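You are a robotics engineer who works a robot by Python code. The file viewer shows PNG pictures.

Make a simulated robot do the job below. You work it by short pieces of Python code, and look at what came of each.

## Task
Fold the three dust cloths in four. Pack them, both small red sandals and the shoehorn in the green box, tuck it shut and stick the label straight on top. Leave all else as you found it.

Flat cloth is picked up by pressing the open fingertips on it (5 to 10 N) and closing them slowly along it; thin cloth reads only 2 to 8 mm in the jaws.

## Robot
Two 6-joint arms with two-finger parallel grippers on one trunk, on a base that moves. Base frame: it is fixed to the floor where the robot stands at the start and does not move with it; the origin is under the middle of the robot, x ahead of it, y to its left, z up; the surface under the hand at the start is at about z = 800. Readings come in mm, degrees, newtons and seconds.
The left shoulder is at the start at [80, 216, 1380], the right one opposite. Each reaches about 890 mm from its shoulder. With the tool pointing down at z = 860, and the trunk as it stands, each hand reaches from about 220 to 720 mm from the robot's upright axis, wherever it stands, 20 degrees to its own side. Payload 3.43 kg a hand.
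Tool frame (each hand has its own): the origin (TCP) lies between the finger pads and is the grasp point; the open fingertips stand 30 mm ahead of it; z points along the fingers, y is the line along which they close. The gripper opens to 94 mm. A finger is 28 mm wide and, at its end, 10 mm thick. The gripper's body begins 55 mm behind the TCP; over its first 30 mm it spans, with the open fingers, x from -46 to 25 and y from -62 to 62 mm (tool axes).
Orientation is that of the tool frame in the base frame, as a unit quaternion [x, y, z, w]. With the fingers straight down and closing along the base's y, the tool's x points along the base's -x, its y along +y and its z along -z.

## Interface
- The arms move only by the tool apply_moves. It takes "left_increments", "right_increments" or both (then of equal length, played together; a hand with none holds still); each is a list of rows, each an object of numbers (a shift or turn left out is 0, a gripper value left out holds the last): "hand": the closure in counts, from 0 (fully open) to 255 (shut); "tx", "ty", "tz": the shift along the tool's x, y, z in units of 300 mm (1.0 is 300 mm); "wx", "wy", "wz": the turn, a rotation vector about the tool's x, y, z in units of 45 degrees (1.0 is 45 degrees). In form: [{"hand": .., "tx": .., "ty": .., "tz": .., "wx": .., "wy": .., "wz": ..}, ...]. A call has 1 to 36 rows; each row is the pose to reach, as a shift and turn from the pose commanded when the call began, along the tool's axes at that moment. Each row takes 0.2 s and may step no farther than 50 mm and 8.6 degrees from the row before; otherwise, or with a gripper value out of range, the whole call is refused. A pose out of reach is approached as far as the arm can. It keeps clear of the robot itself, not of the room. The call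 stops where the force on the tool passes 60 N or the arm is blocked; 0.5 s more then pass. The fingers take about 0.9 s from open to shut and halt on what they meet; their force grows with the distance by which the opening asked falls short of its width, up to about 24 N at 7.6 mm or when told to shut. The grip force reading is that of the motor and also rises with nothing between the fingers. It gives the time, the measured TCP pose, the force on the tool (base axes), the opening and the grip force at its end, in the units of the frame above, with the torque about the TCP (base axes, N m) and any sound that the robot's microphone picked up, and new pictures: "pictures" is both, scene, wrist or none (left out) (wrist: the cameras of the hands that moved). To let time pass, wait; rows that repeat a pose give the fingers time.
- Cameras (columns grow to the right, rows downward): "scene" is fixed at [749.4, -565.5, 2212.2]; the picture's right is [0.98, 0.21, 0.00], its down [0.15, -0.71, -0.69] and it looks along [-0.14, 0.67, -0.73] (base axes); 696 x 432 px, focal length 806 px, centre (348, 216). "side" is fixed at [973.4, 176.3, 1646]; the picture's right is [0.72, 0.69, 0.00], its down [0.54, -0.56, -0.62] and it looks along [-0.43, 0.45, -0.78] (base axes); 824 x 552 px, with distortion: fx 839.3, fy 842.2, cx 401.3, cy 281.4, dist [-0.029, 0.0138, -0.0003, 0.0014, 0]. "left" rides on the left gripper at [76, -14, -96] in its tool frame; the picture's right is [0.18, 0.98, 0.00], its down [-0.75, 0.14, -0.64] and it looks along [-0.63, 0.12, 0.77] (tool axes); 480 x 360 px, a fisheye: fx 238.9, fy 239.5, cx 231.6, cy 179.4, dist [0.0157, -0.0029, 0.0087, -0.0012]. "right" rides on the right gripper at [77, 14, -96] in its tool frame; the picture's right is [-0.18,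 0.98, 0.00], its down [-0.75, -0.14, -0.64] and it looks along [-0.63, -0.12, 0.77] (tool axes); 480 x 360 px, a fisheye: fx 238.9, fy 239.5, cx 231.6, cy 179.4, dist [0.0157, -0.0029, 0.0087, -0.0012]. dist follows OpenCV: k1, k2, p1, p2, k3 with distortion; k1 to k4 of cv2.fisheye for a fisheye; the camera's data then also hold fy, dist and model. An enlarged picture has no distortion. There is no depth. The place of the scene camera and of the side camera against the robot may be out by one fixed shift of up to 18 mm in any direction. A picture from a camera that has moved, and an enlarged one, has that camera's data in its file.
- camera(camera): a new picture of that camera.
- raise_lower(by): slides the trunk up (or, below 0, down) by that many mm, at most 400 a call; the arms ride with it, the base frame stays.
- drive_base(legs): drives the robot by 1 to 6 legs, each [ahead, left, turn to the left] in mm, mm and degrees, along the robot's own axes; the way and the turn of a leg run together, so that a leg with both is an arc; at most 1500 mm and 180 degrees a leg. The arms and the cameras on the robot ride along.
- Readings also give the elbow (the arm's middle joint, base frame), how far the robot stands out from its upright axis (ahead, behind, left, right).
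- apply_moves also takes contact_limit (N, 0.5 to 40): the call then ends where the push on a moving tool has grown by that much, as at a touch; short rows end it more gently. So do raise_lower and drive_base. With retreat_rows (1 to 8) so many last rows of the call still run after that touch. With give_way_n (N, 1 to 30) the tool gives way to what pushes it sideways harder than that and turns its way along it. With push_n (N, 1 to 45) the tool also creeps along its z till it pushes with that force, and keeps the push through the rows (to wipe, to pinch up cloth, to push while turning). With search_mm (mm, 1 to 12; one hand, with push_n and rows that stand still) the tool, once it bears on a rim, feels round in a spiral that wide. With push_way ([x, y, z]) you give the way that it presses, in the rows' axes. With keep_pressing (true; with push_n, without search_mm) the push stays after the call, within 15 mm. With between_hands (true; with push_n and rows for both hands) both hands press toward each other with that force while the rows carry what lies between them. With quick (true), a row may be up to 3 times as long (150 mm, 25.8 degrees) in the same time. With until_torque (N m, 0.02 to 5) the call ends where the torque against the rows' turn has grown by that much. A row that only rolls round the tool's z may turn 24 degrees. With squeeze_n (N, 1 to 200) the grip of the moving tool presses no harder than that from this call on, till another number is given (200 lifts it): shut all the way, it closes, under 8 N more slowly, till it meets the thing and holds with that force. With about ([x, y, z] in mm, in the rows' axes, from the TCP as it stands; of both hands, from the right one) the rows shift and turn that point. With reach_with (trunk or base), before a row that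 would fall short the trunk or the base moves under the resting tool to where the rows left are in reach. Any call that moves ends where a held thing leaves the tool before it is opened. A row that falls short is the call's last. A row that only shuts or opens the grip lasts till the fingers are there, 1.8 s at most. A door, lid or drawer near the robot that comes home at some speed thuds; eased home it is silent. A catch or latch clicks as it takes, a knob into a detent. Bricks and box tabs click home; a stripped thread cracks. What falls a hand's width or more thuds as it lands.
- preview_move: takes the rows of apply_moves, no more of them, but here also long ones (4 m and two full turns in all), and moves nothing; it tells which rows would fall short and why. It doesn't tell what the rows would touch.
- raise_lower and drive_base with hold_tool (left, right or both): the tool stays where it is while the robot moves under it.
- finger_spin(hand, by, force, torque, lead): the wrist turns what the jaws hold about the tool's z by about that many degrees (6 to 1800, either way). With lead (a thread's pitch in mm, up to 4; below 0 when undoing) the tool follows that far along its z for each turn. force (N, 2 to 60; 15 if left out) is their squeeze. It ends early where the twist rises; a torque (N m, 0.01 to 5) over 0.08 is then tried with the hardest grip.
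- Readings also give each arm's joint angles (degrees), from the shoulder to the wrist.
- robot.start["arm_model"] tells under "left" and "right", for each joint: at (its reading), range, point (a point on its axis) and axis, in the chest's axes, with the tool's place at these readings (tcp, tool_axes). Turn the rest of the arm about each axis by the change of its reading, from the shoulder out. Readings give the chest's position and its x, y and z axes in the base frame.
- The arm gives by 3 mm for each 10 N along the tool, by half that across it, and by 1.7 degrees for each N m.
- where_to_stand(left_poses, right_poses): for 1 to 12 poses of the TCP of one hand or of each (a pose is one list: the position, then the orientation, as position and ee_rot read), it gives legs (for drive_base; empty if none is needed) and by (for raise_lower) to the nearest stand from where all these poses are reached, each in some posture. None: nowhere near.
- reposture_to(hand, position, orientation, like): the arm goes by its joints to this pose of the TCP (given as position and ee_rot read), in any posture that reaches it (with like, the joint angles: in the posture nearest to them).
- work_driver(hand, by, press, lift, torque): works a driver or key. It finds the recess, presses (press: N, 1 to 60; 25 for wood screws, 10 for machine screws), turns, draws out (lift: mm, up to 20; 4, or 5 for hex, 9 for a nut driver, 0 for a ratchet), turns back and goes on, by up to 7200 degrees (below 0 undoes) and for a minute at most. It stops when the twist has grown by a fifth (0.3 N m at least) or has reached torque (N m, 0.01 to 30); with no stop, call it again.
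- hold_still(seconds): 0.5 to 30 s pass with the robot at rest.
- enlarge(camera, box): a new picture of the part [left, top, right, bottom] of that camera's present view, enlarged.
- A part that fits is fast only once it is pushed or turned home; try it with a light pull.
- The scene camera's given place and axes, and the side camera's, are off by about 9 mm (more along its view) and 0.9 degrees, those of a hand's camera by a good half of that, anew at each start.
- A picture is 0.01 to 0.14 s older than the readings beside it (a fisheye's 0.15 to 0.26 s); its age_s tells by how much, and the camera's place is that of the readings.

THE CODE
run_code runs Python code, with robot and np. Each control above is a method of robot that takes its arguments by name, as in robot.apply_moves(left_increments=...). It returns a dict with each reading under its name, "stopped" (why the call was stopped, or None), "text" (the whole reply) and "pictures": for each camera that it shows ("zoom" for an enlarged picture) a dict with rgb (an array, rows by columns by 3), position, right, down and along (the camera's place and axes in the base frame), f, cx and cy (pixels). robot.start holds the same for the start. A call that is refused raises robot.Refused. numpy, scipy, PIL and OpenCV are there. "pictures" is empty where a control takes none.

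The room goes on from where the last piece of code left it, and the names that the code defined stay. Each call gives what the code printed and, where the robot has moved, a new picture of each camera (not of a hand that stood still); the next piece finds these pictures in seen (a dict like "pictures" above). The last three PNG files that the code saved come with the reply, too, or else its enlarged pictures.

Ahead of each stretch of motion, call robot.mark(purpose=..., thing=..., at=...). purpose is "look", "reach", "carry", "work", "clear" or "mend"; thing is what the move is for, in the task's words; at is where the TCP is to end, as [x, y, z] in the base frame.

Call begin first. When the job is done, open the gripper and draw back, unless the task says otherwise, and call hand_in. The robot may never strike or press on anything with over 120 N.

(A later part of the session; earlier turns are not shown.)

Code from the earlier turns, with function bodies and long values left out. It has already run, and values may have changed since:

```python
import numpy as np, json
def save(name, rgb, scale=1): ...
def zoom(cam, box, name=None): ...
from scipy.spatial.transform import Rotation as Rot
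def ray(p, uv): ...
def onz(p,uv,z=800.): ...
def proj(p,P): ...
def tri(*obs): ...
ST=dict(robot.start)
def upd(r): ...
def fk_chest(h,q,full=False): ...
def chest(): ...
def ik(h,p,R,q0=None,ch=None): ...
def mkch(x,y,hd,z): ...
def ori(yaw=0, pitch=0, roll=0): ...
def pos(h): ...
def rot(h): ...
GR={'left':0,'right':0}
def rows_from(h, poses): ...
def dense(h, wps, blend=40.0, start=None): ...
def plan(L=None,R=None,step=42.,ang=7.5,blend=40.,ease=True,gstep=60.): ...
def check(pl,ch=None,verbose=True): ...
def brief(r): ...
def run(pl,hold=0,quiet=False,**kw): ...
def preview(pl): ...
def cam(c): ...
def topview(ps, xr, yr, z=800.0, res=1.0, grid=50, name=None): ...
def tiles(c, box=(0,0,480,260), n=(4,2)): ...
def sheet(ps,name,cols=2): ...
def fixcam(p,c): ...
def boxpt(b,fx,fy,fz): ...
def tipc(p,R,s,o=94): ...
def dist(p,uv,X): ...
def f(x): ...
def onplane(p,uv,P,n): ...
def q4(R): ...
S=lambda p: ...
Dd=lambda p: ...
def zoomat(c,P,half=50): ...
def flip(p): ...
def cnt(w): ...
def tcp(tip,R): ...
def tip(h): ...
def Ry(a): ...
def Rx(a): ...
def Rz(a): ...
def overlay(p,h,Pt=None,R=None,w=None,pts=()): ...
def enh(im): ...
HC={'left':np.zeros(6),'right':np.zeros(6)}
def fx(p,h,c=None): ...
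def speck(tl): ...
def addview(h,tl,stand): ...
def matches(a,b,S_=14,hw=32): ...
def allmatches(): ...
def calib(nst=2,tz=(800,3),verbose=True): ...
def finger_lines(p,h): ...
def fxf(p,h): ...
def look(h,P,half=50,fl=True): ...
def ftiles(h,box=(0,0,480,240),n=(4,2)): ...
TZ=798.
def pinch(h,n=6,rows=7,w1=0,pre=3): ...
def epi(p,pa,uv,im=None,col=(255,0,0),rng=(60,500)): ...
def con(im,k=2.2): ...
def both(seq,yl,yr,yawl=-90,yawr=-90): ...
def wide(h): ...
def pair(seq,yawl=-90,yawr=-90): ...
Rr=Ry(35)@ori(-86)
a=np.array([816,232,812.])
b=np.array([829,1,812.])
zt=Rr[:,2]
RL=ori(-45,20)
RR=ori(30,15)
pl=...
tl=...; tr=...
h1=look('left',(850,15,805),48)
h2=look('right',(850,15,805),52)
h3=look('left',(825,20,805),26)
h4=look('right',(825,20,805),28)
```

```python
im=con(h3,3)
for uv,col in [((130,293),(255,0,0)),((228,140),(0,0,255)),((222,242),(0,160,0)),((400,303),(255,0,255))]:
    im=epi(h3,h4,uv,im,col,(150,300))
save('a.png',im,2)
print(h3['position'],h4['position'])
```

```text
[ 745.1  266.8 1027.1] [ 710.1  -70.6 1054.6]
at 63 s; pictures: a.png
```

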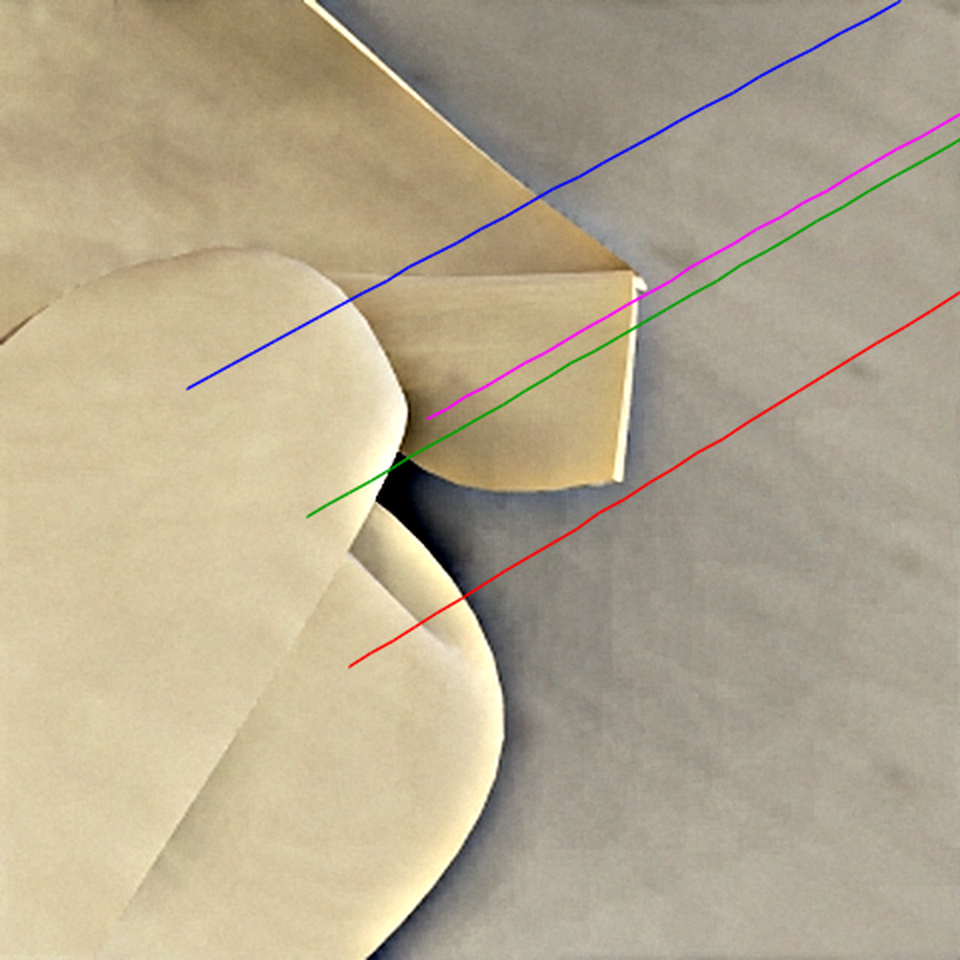

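```python
print('tip',tri((h4,(130,293)),(h3,(310,241))))
print('bend',tri((h4,(400,303)),(h3,(321,143))))
print('mid',tri((h4,(222,242)),(h3,(317,165))), tri((h4,(222,242)),(h3,(202,228))))
print('pleat top',tri((h4,(228,140)),(h3,(175,150))))
print('fold end',tri((h2,(335,60)),(h1,(130,70))))
print('alt tip',tri((h4,(130,293)),(h3,(212,311))))
for u in [(400,303),(222,242),(130,293)]: print([onz(h4,u,z) for z in(800,815,830)])
```

```text
tip (array([807.1,  20.2, 821. ]), array([0.6, 0.6]))
bend (array([822. , -15.7, 812.7]), array([0.3, 0.3]))
mid (array([814.8,   8.7, 826.9]), array([0.1, 0.1])) (array([825.1,  16.2, 805.2]), array([0.1, 0.1]))
pleat top (array([834.2,  18. , 818.4]), array([0., 0.]))
fold end (array([900.9,  -5.5, 830.3]), array([0.3, 0.3]))
alt tip (array([814.6,  27.9, 801.1]), array([0.1, 0.1]))
[array([827.5, -12.9, 800. ]), array([820.6, -16.3, 815. ]), array([813.7, -19.7, 830. ])]
[array([827.3,  18. , 800. ]), array([820.4,  12.8, 815. ]), array([813.5,   7.6, 830. ])]
[array([815.1,  28.3, 800. ]), array([808.9,  22.5, 815. ]), array([802.7,  16.6, 830. ])]
at 63 s; pictures: none, as the robot has not moved
```

```python
RA=Rz(35)@Rx(-28)@ori(90); tA=np.array([815,11,809.])
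RB=ori(-90); tB=np.array([784,234,TZ])
pl=plan(R=[(tcp(tA,RA)-45*RA[:,2],RA,cnt(26))],L=[(tcp(tB,RB)+[0,6,50],RB,cnt(30))],step=30)
def arm_pts(h,p,R,q0=None):
    q,e=ik(h,p,R,q0); cp,cR=chest(); P=fk_chest(h,q,True)[2]@cR.T+cp; return P[1],P[3],P[5]
def capsules(h,p,R,q0=None):
    sh,el,wr=arm_pts(h,p,R,q0); T=lambda x,y,z:np.array(p)+R@np.array([x,y,z]); sy=-14 if h=='left' else 14
    return [(sh,el,55),(el,wr,50),(wr,T(0,0,-120),48),(T(-10,-35,-100),T(-10,35,-100),38),(T(0,-50,-68),T(0,50,-68),24),(T(-32,-12,-72),T(-32,12,-72),22),(T(84,sy,-104),T(40,sy*.5,-135),22),(T(0,0,-50),T(0,0,18),20)]
def segd(a,b,c,d):
    t=np.linspace(0,1,14)[:,None]; A=a+(b-a)*t; B=c+(d-c)*t
    return np.min(np.linalg.norm(A[:,None]-B[None],axis=2))
def gap(pl):
    n=len(next(iter(pl.values()))); out=[]
    for i in range(n):
        C={h:capsules(h,*(pl[h][i][:2] if h in pl else (pos(h),rot(h)))) for h in('left','right')}
        out.append(min((segd(a,b,c,d)-r1-r2,j,k) for j,(a,b,r1) in enumerate(C['left']) for k,(c,d,r2) in enumerate(C['right'])))
    m=min(out); print('least gap between arms %.0f (parts %d,%d) at row %d'%(m[0],m[1],m[2],out.index(m))); return m[0]
check(pl); gap(pl)
```

```text
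left 15 rows; worst ik err 0.0 
   qmin [   6.1   11.9    0.    93.7    0.  -106.4  -88. ] qmax [   7.7   14.3    0.   103.    13.9 -103.2  -40.8] 
   qend [   6.1   11.9    0.    93.7    0.  -105.6  -88. ]
right 15 rows; worst ik err 0.0 
   qmin [ -41.4   23.5    0.    62.1  -28.  -104.3  -92.4] qmax [-22.9  29.7   0.   93.9   3.3 -90.7 -17.6] 
   qend [-41.4  29.7   0.   62.1 -28.  -90.7 -92.4]
least gap between arms 25 (parts 1,1) at row 14
at 63 s; pictures: none, as the robot has not moved
```

```python
robot.mark(purpose='mend',thing='cream dust cloth corners',at=[float(v) for v in tcp(tA,RA)])
r=run(pl)
g1=look('left',(790,235,TZ),55); g2=look('right',tA,55)
sheet([overlay(dict(g1,rgb=con(g1,1.6)),'left',tB,RB,30),overlay(dict(g2,rgb=con(g2,1.6)),'right',tA,RA,26,[(807,20,821),(815,9,827),(822,-16,813)])],'a.png')
```

```text
t=66.1 stopped=None
  left [784.2, 240.1, 878.0] F [1.5, -1.3, 2.3] open 30.0 grip 0.1
  right [794.8, 39.2, 874.8] F [0.5, -0.1, 2.0] open 27.3 grip 0.0
at 66 s; pictures: scene, right, left, side, a.png
```

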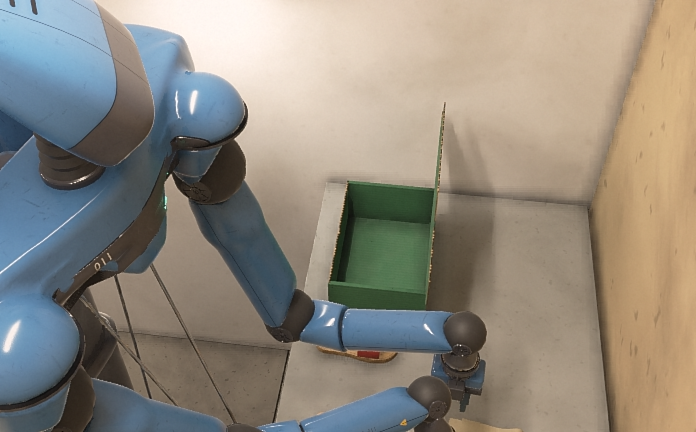

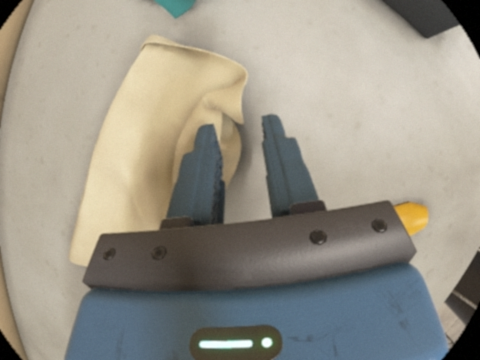

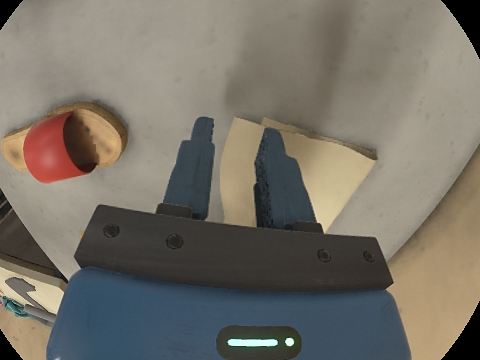

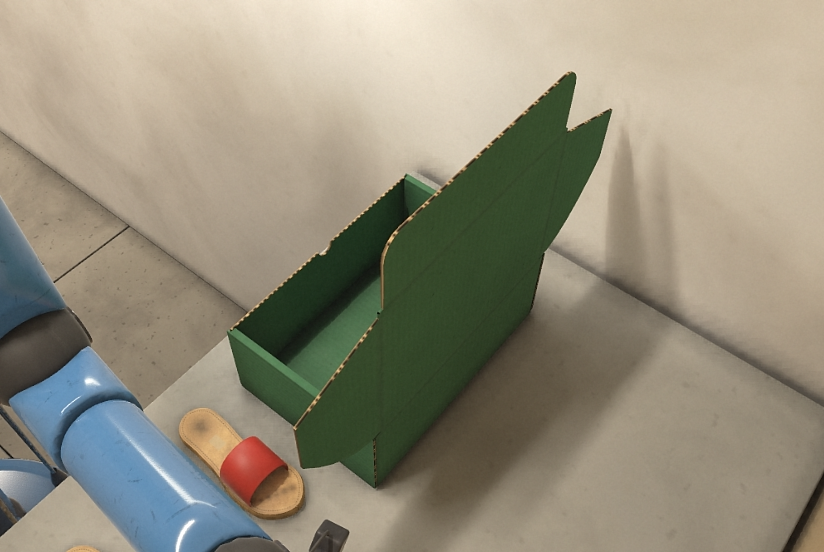

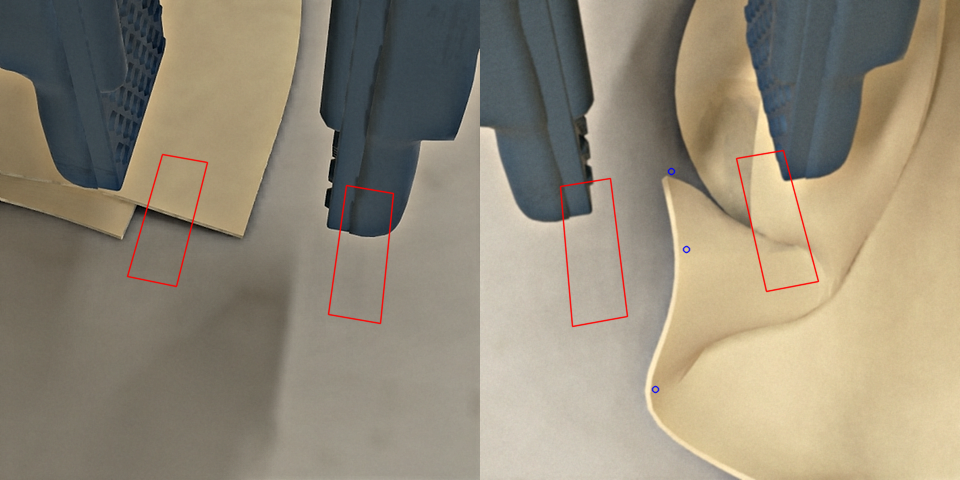

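```python
Bp=onz(g1,(243,237),TZ+2); Cp=onz(g1,(122,239),TZ+1); print(Bp,Cp)
tA=np.array([813,12,810.]); tB=np.array([Cp[0]-10-15+1,Bp[1]-8,TZ+3])
robot.mark(purpose='mend',thing='cream dust cloth corners',at=[float(v) for v in tcp(tB,RB)])
pl=plan(R=[(tcp(tA,RA),RA)],L=[(tcp(tB,RB),RB)],step=18); gap(pl)
r=run(pl)
r=upd(robot.apply_moves(right_increments=[{'hand':255}])); GR['right']=255; brief(r)
def pinch(h,n=6,mid=None):
    g0=int(round(GR[h])); rs=[{'hand':g0}]*3+([{'hand':int(cnt(mid))}] if mid else [])+[{'hand':255}]
    r=upd(robot.apply_moves(**{h+'_increments':rs},push_n=n)); GR[h]=255; brief(r); return r
r=pinch('left',5)
g1=look('left',tip('left'),55); g2=look('right',tip('right'),55); sheet([con(g1,1.5),con(g2,1.5)],'a.png')
```

```text
[787.9 236.5 800. ] [811.8 241.  799. ]
least gap between arms 27 (parts 1,1) at row 0
t=67.5 stopped=None
  left [787.9, 229.1, 832.7] F [0.9, 1.5, 5.1] open 30.0 grip 0.0
  right [804.4, 23.9, 837.3] F [-1.1, 0.1, 3.0] open 27.3 grip 0.1
t=68.5 stopped=None
  left [787.8, 228.9, 832.7] F [1.0, 0.8, 5.0] open 30.0 grip 0.0
  right [804.2, 24.6, 837.0] F [0.5, 1.3, 3.2] open 2.1 grip 23.7
t=69.9 stopped=None
  left [787.9, 228.1, 832.9] F [1.6, 0.4, 5.6] open 0.0 grip 19.0
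  right [804.2, 24.4, 837.0] F [0.2, 1.3, 3.4] open 2.1 grip 23.7
at 70 s; pictures: scene, right, left, side, a.png
```

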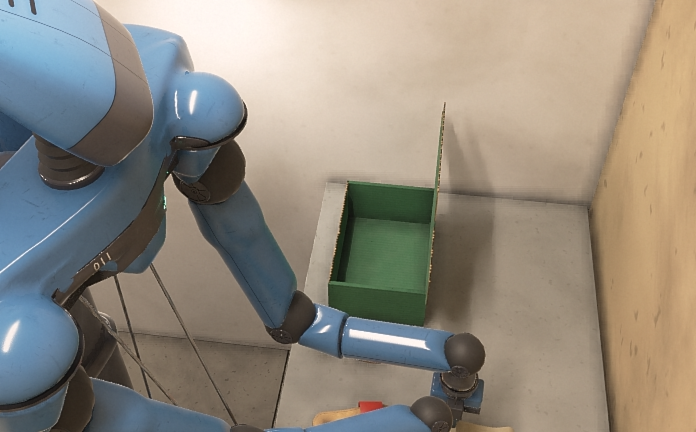

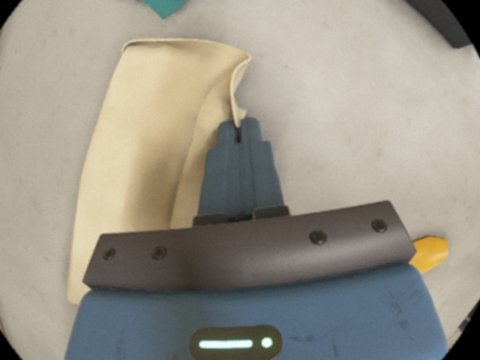

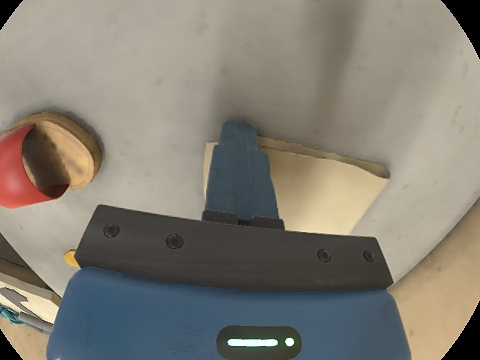

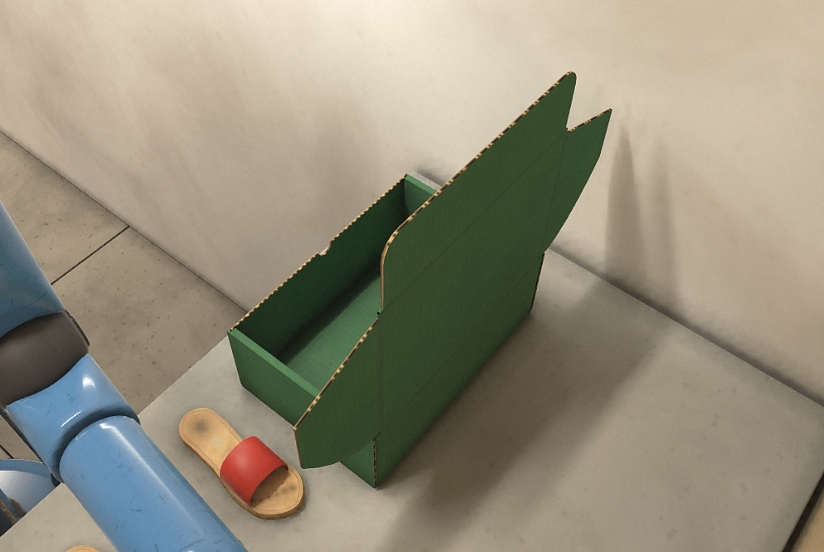

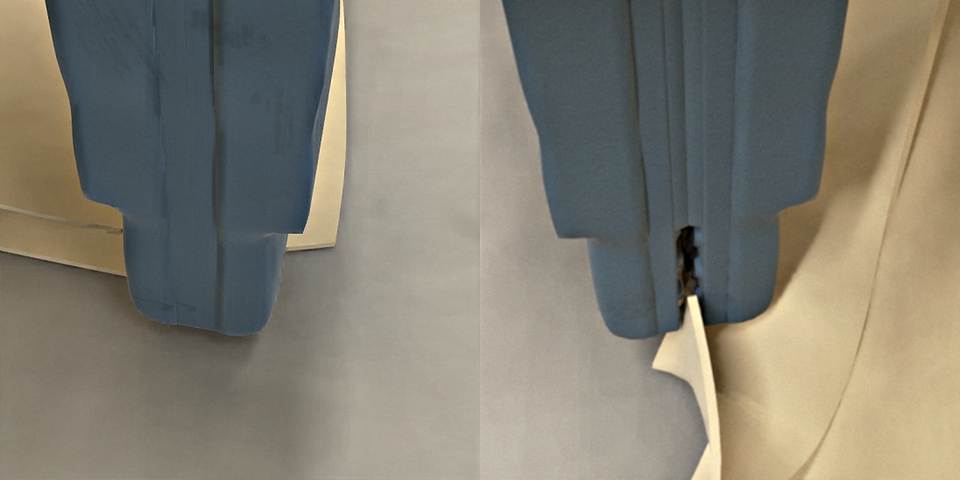

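```python
p=pos('left'); pl={'left':[(p+[0,0,10],RB,255),(p+[0,-2,20],RB,cnt(30))]}
r=run(pl,hold=2)
g1=look('left',(785,228,801),60); save('a.png',con(g1,1.6),2)
```

```text
t=70.9 stopped=None
  left [787.4, 226.8, 851.7] F [2.4, 0.7, 0.2] open 30.0 grip 0.0
  right [804.3, 24.4, 836.9] F [0.0, 0.8, 3.6] open 2.1 grip 23.8
at 71 s; pictures: scene, left, side, a.png
```

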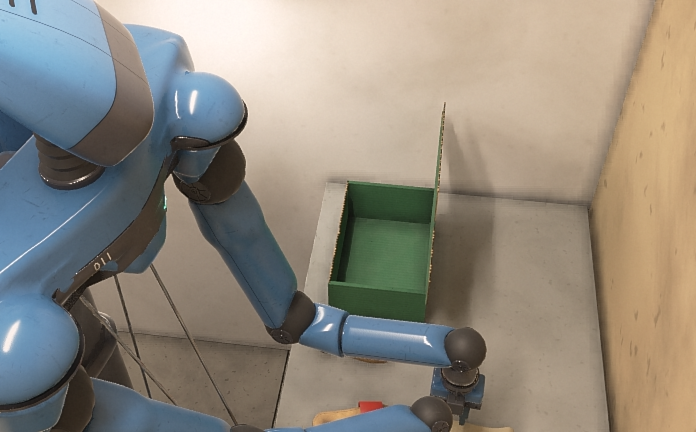

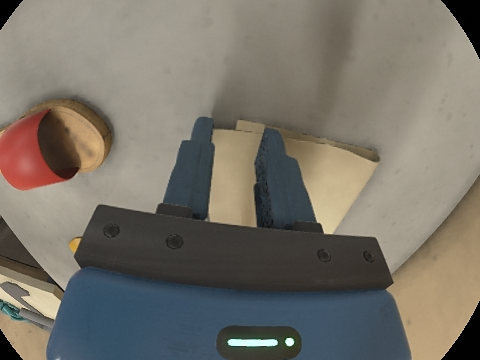

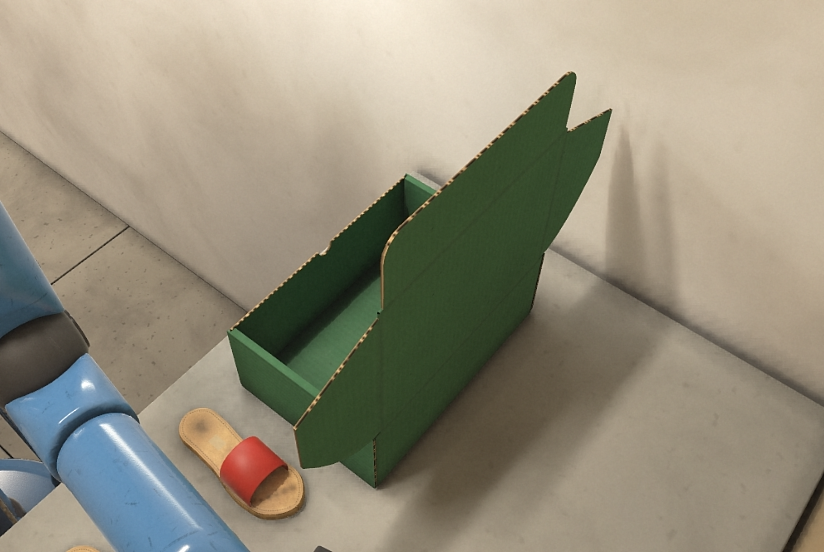

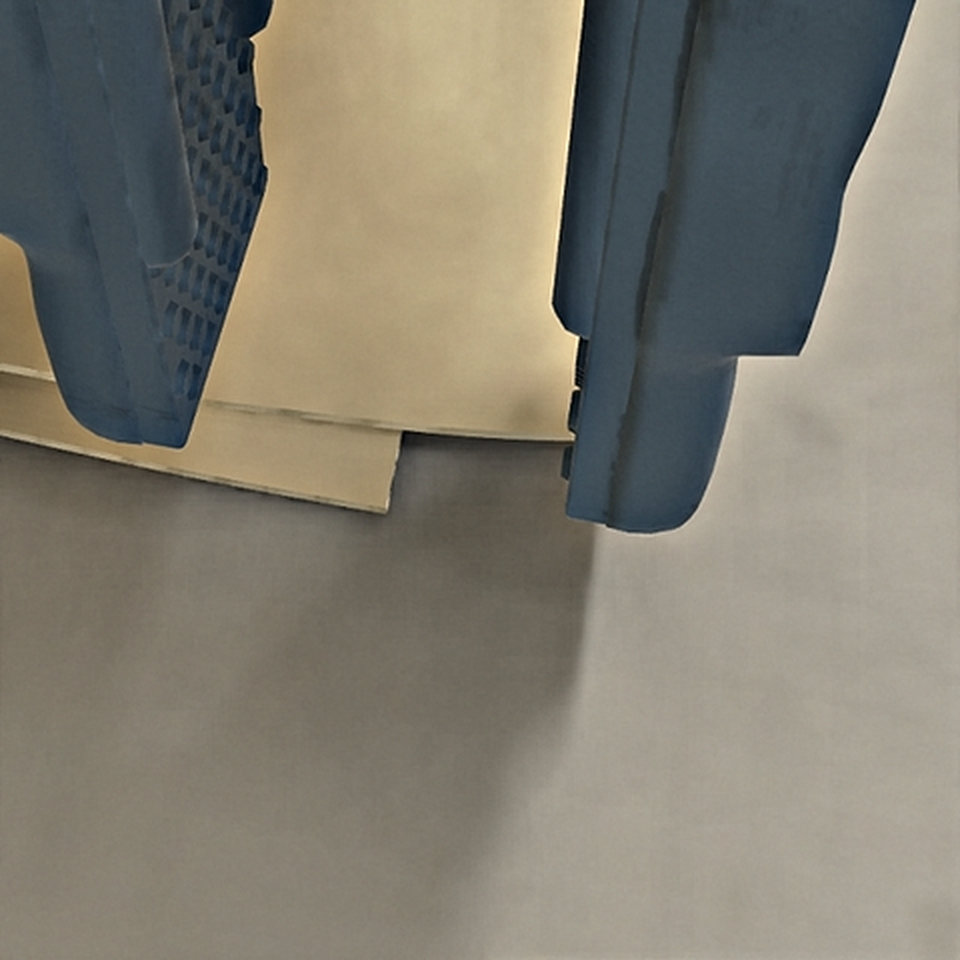

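```python
print(ST['left_position'],ST['right_position'],GR)
def unfx(p,h):
    c=HC[h]; M2=np.stack([p['right'],p['down'],p['along']],1); M=M2@Rot.from_rotvec(np.radians(c[3:])).as_matrix().T
    q=dict(p); q['position']=np.array(p['position'])-M@c[:3]; q['right'],q['down'],q['along']=M[:,0],M[:,1],M[:,2]; q.pop('fixed',None); return q
addview('left',[unfx(p,'left') for p in tl],1); addview('right',[unfx(p,'right') for p in tr],1)
addview('left',tiles('left',(0,0,480,240),(4,2)),1); addview('right',tiles('right',(0,0,480,240),(4,2)),1)
import io,contextlib
with contextlib.redirect_stdout(io.StringIO()): allmatches()
x=calib(); x2=calib(tz=(800,.1))
for nm,xx in(('free',x),('tz800',x2)):
    gg=flip(fx(unfx(flip(g1),'left'),'left',xx[:6]))
    a=[onplane(gg,u,pos('left')+rot('left')@[14,0,0],rot('left')[:,0]) for u in [(91,224),(284,257)]]
    print(nm,[rot('left').T@(v-pos('left')) for v in a])
```

```text
[787.4, 226.8, 851.7] [804.3, 24.4, 836.9] {'left': 173.61702127659575, 'right': 255}
[-0.45  1.15 -3.83 -0.62 -0.44 -0.25] [-3.91  2.5   0.06 -0.34 -0.38 -0.51] [799.36   0.93  -2.26   0.11]
median res 0.43005940674925114 sd [0.13 0.13 0.13 0.01 0.02 0.01 0.12 0.13 0.15 0.01 0.02 0.01 0.16 0.09 0.12 0.01]
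[-0.54  1.3  -3.98 -0.62 -0.43 -0.25] [-3.88  2.64 -0.12 -0.34 -0.39 -0.51] [799.61   0.86  -2.28   0.12]
median res 0.429862000041112 sd [0.13 0.13 0.13 0.01 0.02 0.01 0.12 0.13 0.15 0.01 0.02 0.01 0.16 0.09 0.12 0.01]
free [array([14. , 17.9, 31.9]), array([ 14. , -14.5,  31.5])]
tz800 [array([14. , 17.8, 31.6]), array([ 14. , -14.6,  31.2])]
at 71 s; pictures: 295_zoom.png, 296_zoom.png, 297_zoom.png
```

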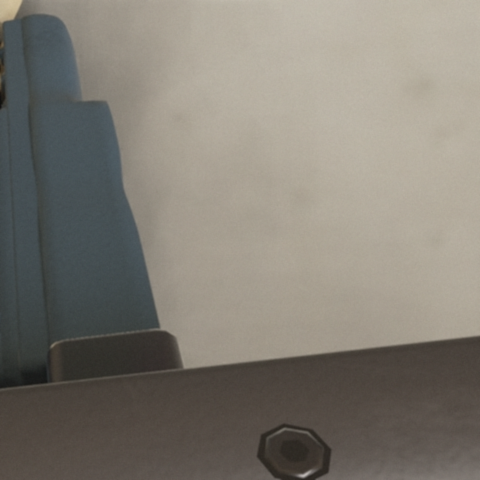

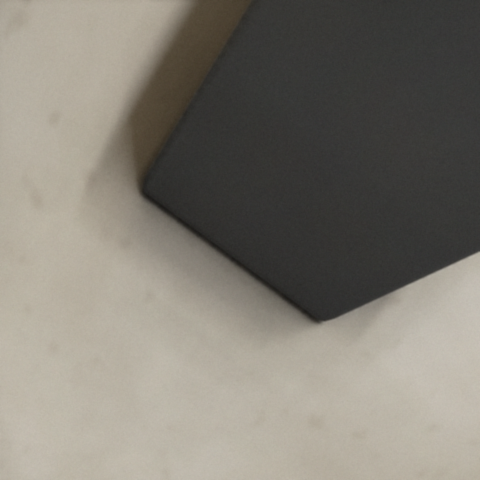

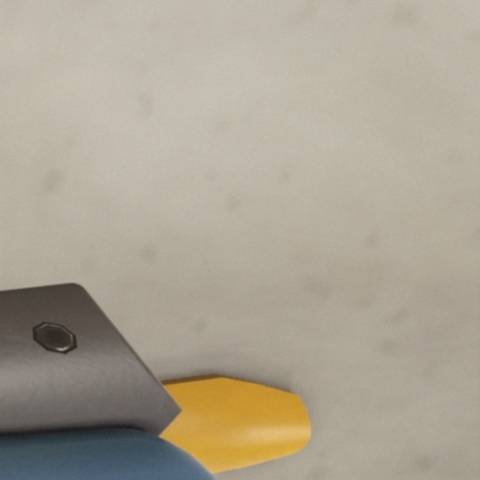

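```python
HC['left']=x2[:6].copy(); HC['right']=x2[6:12].copy(); TZ=800.
g1=look('left',(780,215,801),70)
topview([g1],(740,840),(150,270),z=TZ+2,res=.15,grid=10,name='a.png')
```

```text
at 71 s; pictures: a.png
```

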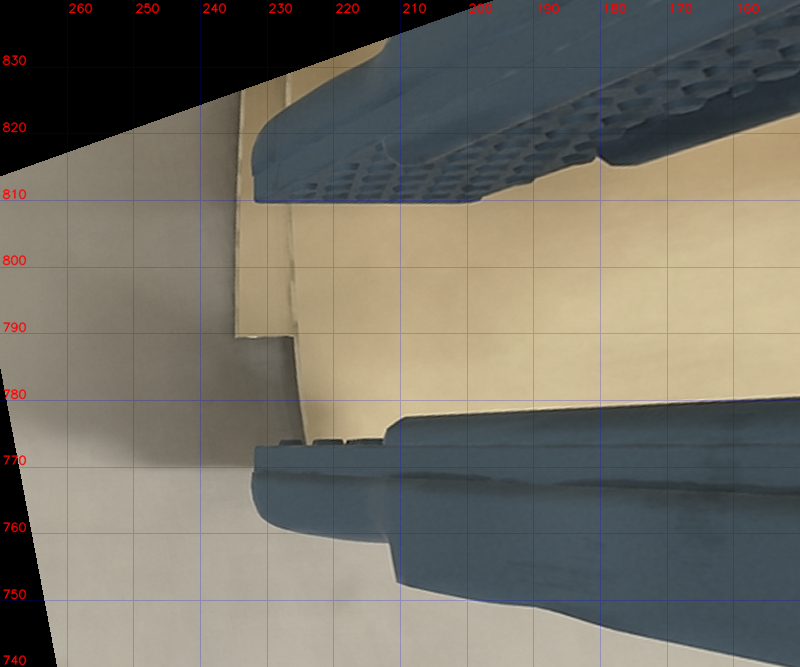

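```python
RB=ori(0); tB=np.array([771,205,TZ+4]); RA2=Rz(10)@Rx(-10)@Ry(10)@ori(90)
pl=plan(L=[(tcp(tB,RB)+[0,0,22],RB,cnt(26))],R=[(tcp((798,-10,825),RA2),RA2)],step=20,ang=8)
check(pl); gap(pl)
robot.mark(purpose='mend',thing='cream dust cloth corner',at=[771,205,833])
r=run(pl)
g1=look('left',(780,205,801),75); g2=look('right',(810,20,810),80)
sheet([overlay(dict(g1,rgb=con(g1,1.6)),'left',(771,205,802),RB,26),con(g2,1.6)],'a.png')
```

```text
left 13 rows; worst ik err 0.0 
   qmin [   1.2    9.9    0.    88.9   -0.2 -102.4  -82.3] qmax [   4.2   12.     0.    92.5   -0.  -100.9    6.9] 
   qend [   1.2    9.9    0.    92.5   -0.  -102.4    6.9]
right 13 rows; worst ik err 0.0 
   qmin [-39.2  22.9   0.   54.  -27.9 -87.7 -90.2] qmax [-31.3  30.5   0.   72.5 -11.9 -83.1 -78.1] 
   qend [-31.3  22.9   0.   72.5 -11.9 -87.7 -78.1]
least gap between arms 32 (parts 1,1) at row 0
t=73.9 stopped=None
  left [771.1, 204.7, 855.9] F [1.5, 0.6, 1.7] open 27.0 grip 0.0
  right [792.0, -6.2, 853.8] F [0.7, -1.2, 0.3] open 1.8 grip 24.0
at 74 s; pictures: scene, right, left, side, a.png
```

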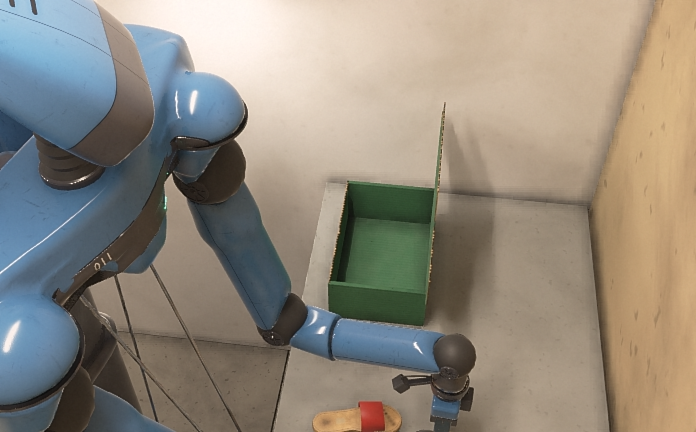

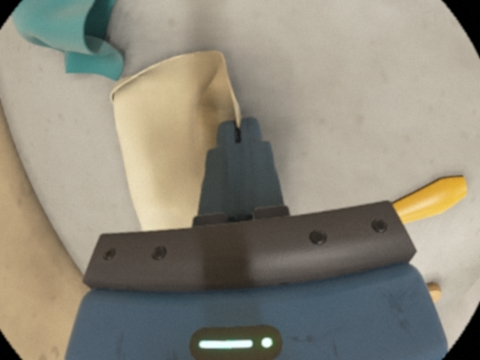

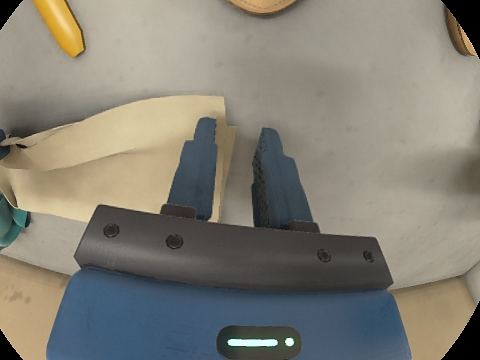

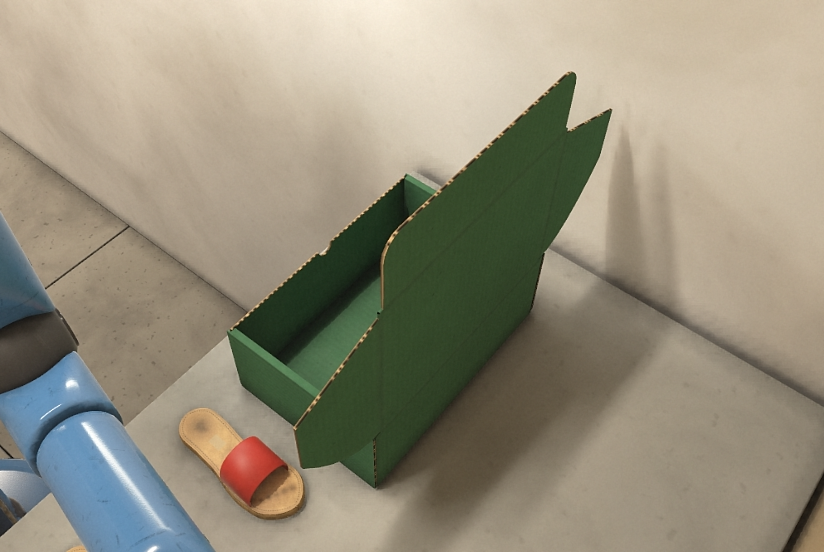

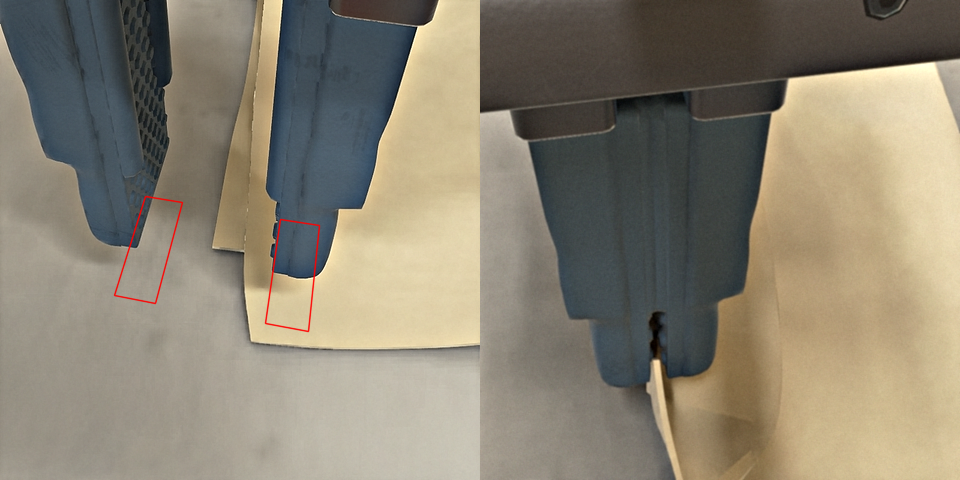

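```python
Bp=onz(g1,(251,343),TZ+2); Cp=onz(g1,(213,249),TZ+1); Ep=onz(g1,(244,260),TZ+2); print(Bp,Cp,Ep,onz(g1,(420,349),TZ+2))
tB=np.array([Cp[0]-17,Bp[1]-5-13.5,TZ+3.5])
pl=plan(L=[(tcp(tB,RB)+[0,4,14],RB),(tcp(tB,RB),RB)],step=14,blend=8); gap(pl)
r=run(pl)
r=pinch('left',6,mid=14)
g1=look('left',tip('left'),60); g2=look('left',tip('right'),45); sheet([con(g1,1.5),con(g2,1.5)],'a.png')
```

```text
[751.8 194.3 802. ] [773.8 207.5 801. ] [771.8 199.3 802. ] [757.7 156.5 802. ]
least gap between arms 46 (parts 3,5) at row 4
t=75.5 stopped=None
  left [756.8, 175.9, 833.2] F [0.9, 0.4, 1.7] open 23.1 grip 0.1
  right [792.3, -6.2, 853.8] F [0.8, -1.0, 0.3] open 1.8 grip 24.0
t=77.9 stopped=None
  left [757.0, 176.1, 832.1] F [2.3, -0.3, 5.0] open 0.0 grip 19.1
  right [791.9, -6.3, 854.1] F [0.6, -1.1, 0.3] open 1.8 grip 24.2
at 78 s; pictures: scene, left, side, a.png
```

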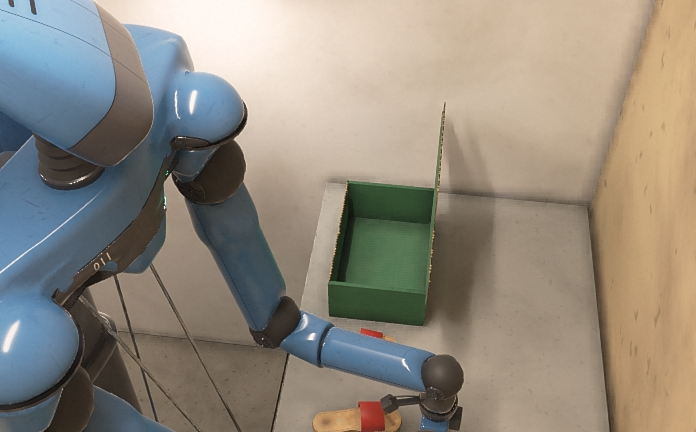

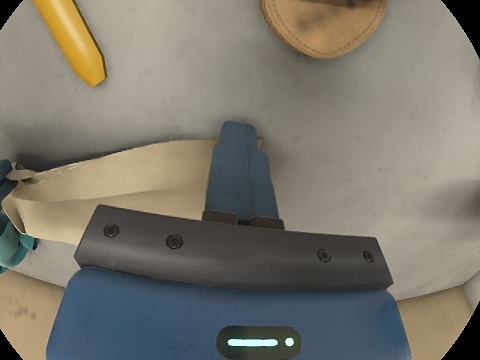

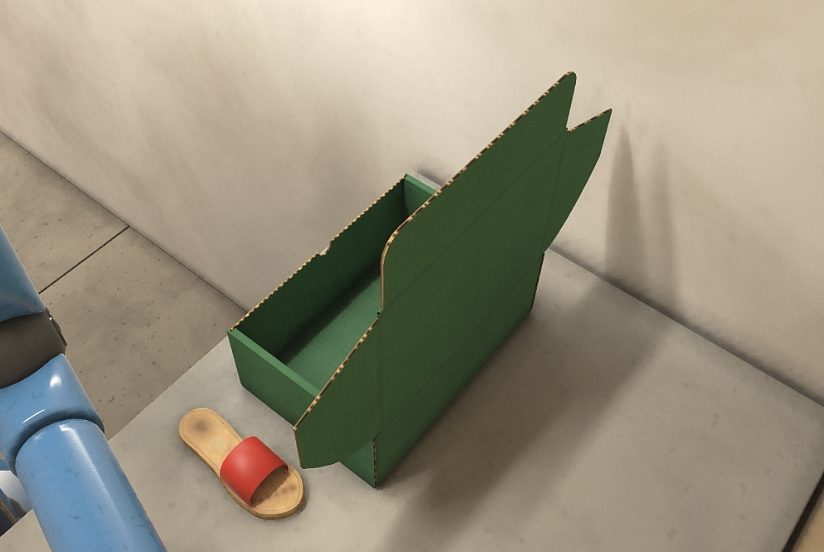

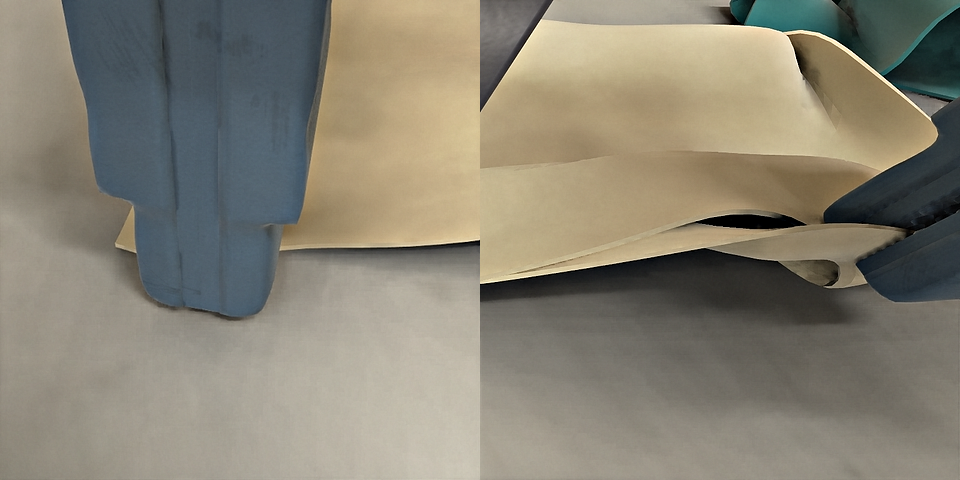

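```python
RH=Ry(35)@ori(90)
pl=plan(R=[((810,0,960),Ry(15)@ori(95)),((868,0,1165),RH)],L=[((757,190,890),ori(-8,15),cnt(30)),((765,150,955),ori(-28,58),cnt(60))],blend=60,step=36)
if check(pl) and gap(pl)>10:
    robot.mark(purpose='mend',thing='cream dust cloth',at=[868,0,1165])
    r=run(pl,hold=4)
    g1=look('left',(885,10,920),110); g2=look('right',(885,10,950),80); sheet([con(g1,1.6),con(g2,1.6)],'a.png')
```

```text
left 11 rows; worst ik err 0.0 
   qmin [ -2.9 -15.5   0.   93.8  -0.7 -97.9 -28.7] qmax [  2.9   6.7   0.  120.1  24.9 -51.2   9.7] 
   qend [  2.9 -15.5   0.  119.8  24.9 -51.2 -28.7]
right 11 rows; worst ik err 0.0 
   qmin [ -30.8   22.8    0.    75.6  -12.2 -105.8  -77.8] qmax [-28.5  37.8   0.  101.6  -5.4 -89.6 -75.8] 
   qend [ -28.9   37.8    0.   101.6  -12.2 -105.8  -76.2]
least gap between arms 50 (parts 3,5) at row 0
t=81.0 stopped=None
  left [765.7, 150.1, 952.6] F [1.2, 2.2, -0.6] open 60.6 grip 0.0
  right [869.6, 0.2, 1164.0] F [0.3, 1.5, -0.3] open 2.1 grip 24.4
at 81 s; pictures: scene, right, left, side, a.png
```

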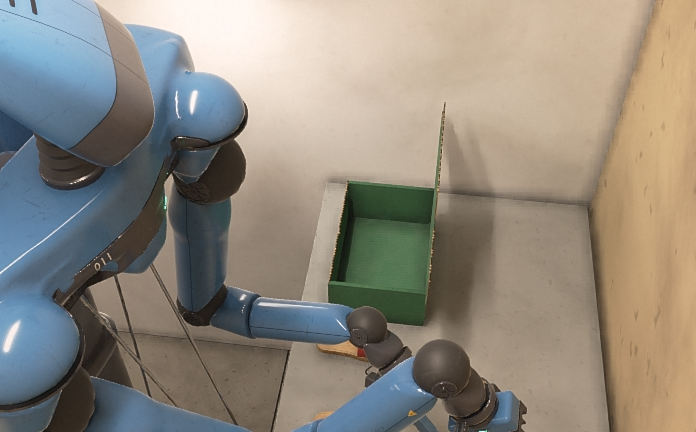

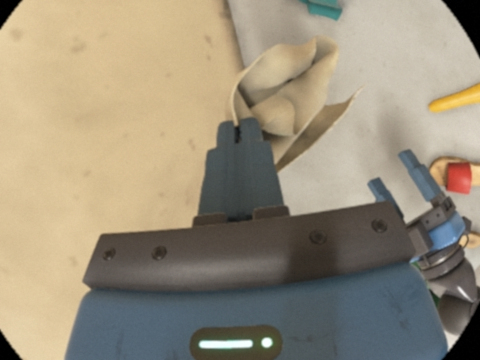

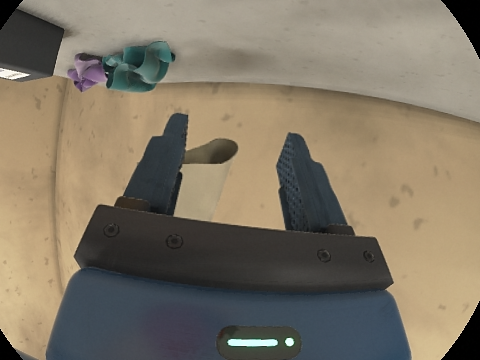

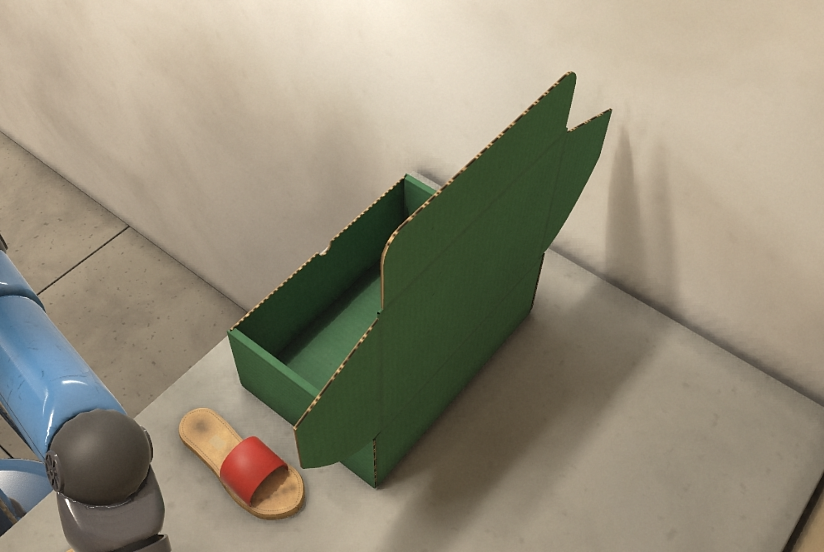

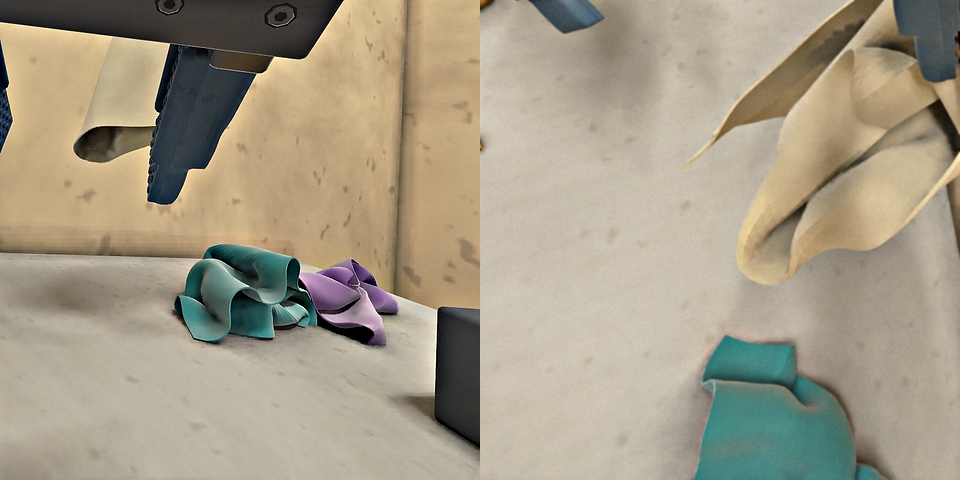

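```python
h1=look('right',tip('right')+[0,0,-25],60); h2=look('right',(885,10,1000),110); h3=look('left',(885,10,930),60)
sheet([con(h1,1.6),con(h2,1.6),con(h3,1.6)],'a.png')
save('b.png',zoom('scene',[440,350,600,432])['rgb'])
```

```text
at 83 s; pictures: a.png, b.png
```

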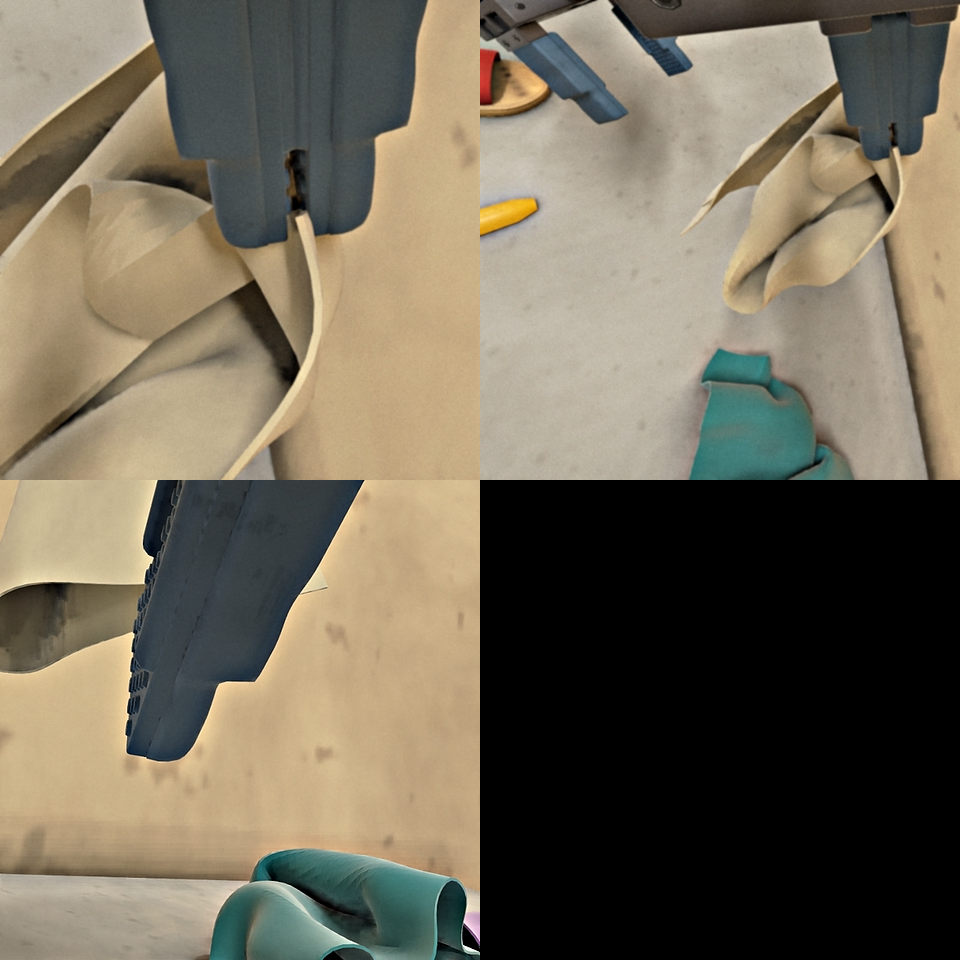

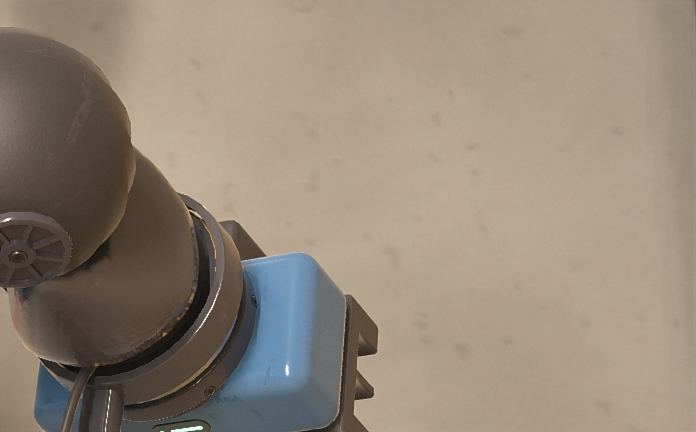

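```python
B,e=tri((h3,(327,108)),(h2,(203,233))); print(B,e)
RG=ori(0,65)
pl=plan(R=[((868,20,1172),Ry(35)@ori(5))],L=[((765,75,945),RG,cnt(56))],ang=8)
if check(pl) and gap(pl)>10:
    r=run(pl,hold=6)
    r=upd(robot.hold_still(seconds=1.5))
    g1=look('left',(860,40,915),90); g2=look('right',(860,40,930),60); sheet([con(g1,1.6),con(g2,1.6)],'a.png')
```

```text
[833.7   8.6 973. ] [0.8 0.8]
left 12 rows; worst ik err 0.0 
   qmin [-30.9 -16.5   0.  110.4 -47.2 -51.2 -25.8] qmax [  1.4 -11.1   0.  119.5  22.5 -40.9  53. ] 
   qend [-30.9 -11.1   0.  110.4 -47.2 -51.2  53. ]
right 12 rows; worst ik err 0.0 
   qmin [ -31.    38.     0.   100.1  -13.4 -106.1  -72.3] qmax [ -29.    39.3    0.   101.1  -12.4 -105.8   10.3] 
   qend [ -31.    39.3    0.   100.1  -13.4 -106.1   10.3]
least gap between arms 73 (parts 1,0) at row 11
t=86.9 stopped=None
  left [765.0, 74.6, 945.2] F [0.6, 2.4, 0.2] open 57.6 grip 0.1
  right [868.1, 19.8, 1172.8] F [-0.1, 1.0, -0.4] open 1.8 grip 23.8
at 88 s; pictures: scene, right, left, side, a.png
```

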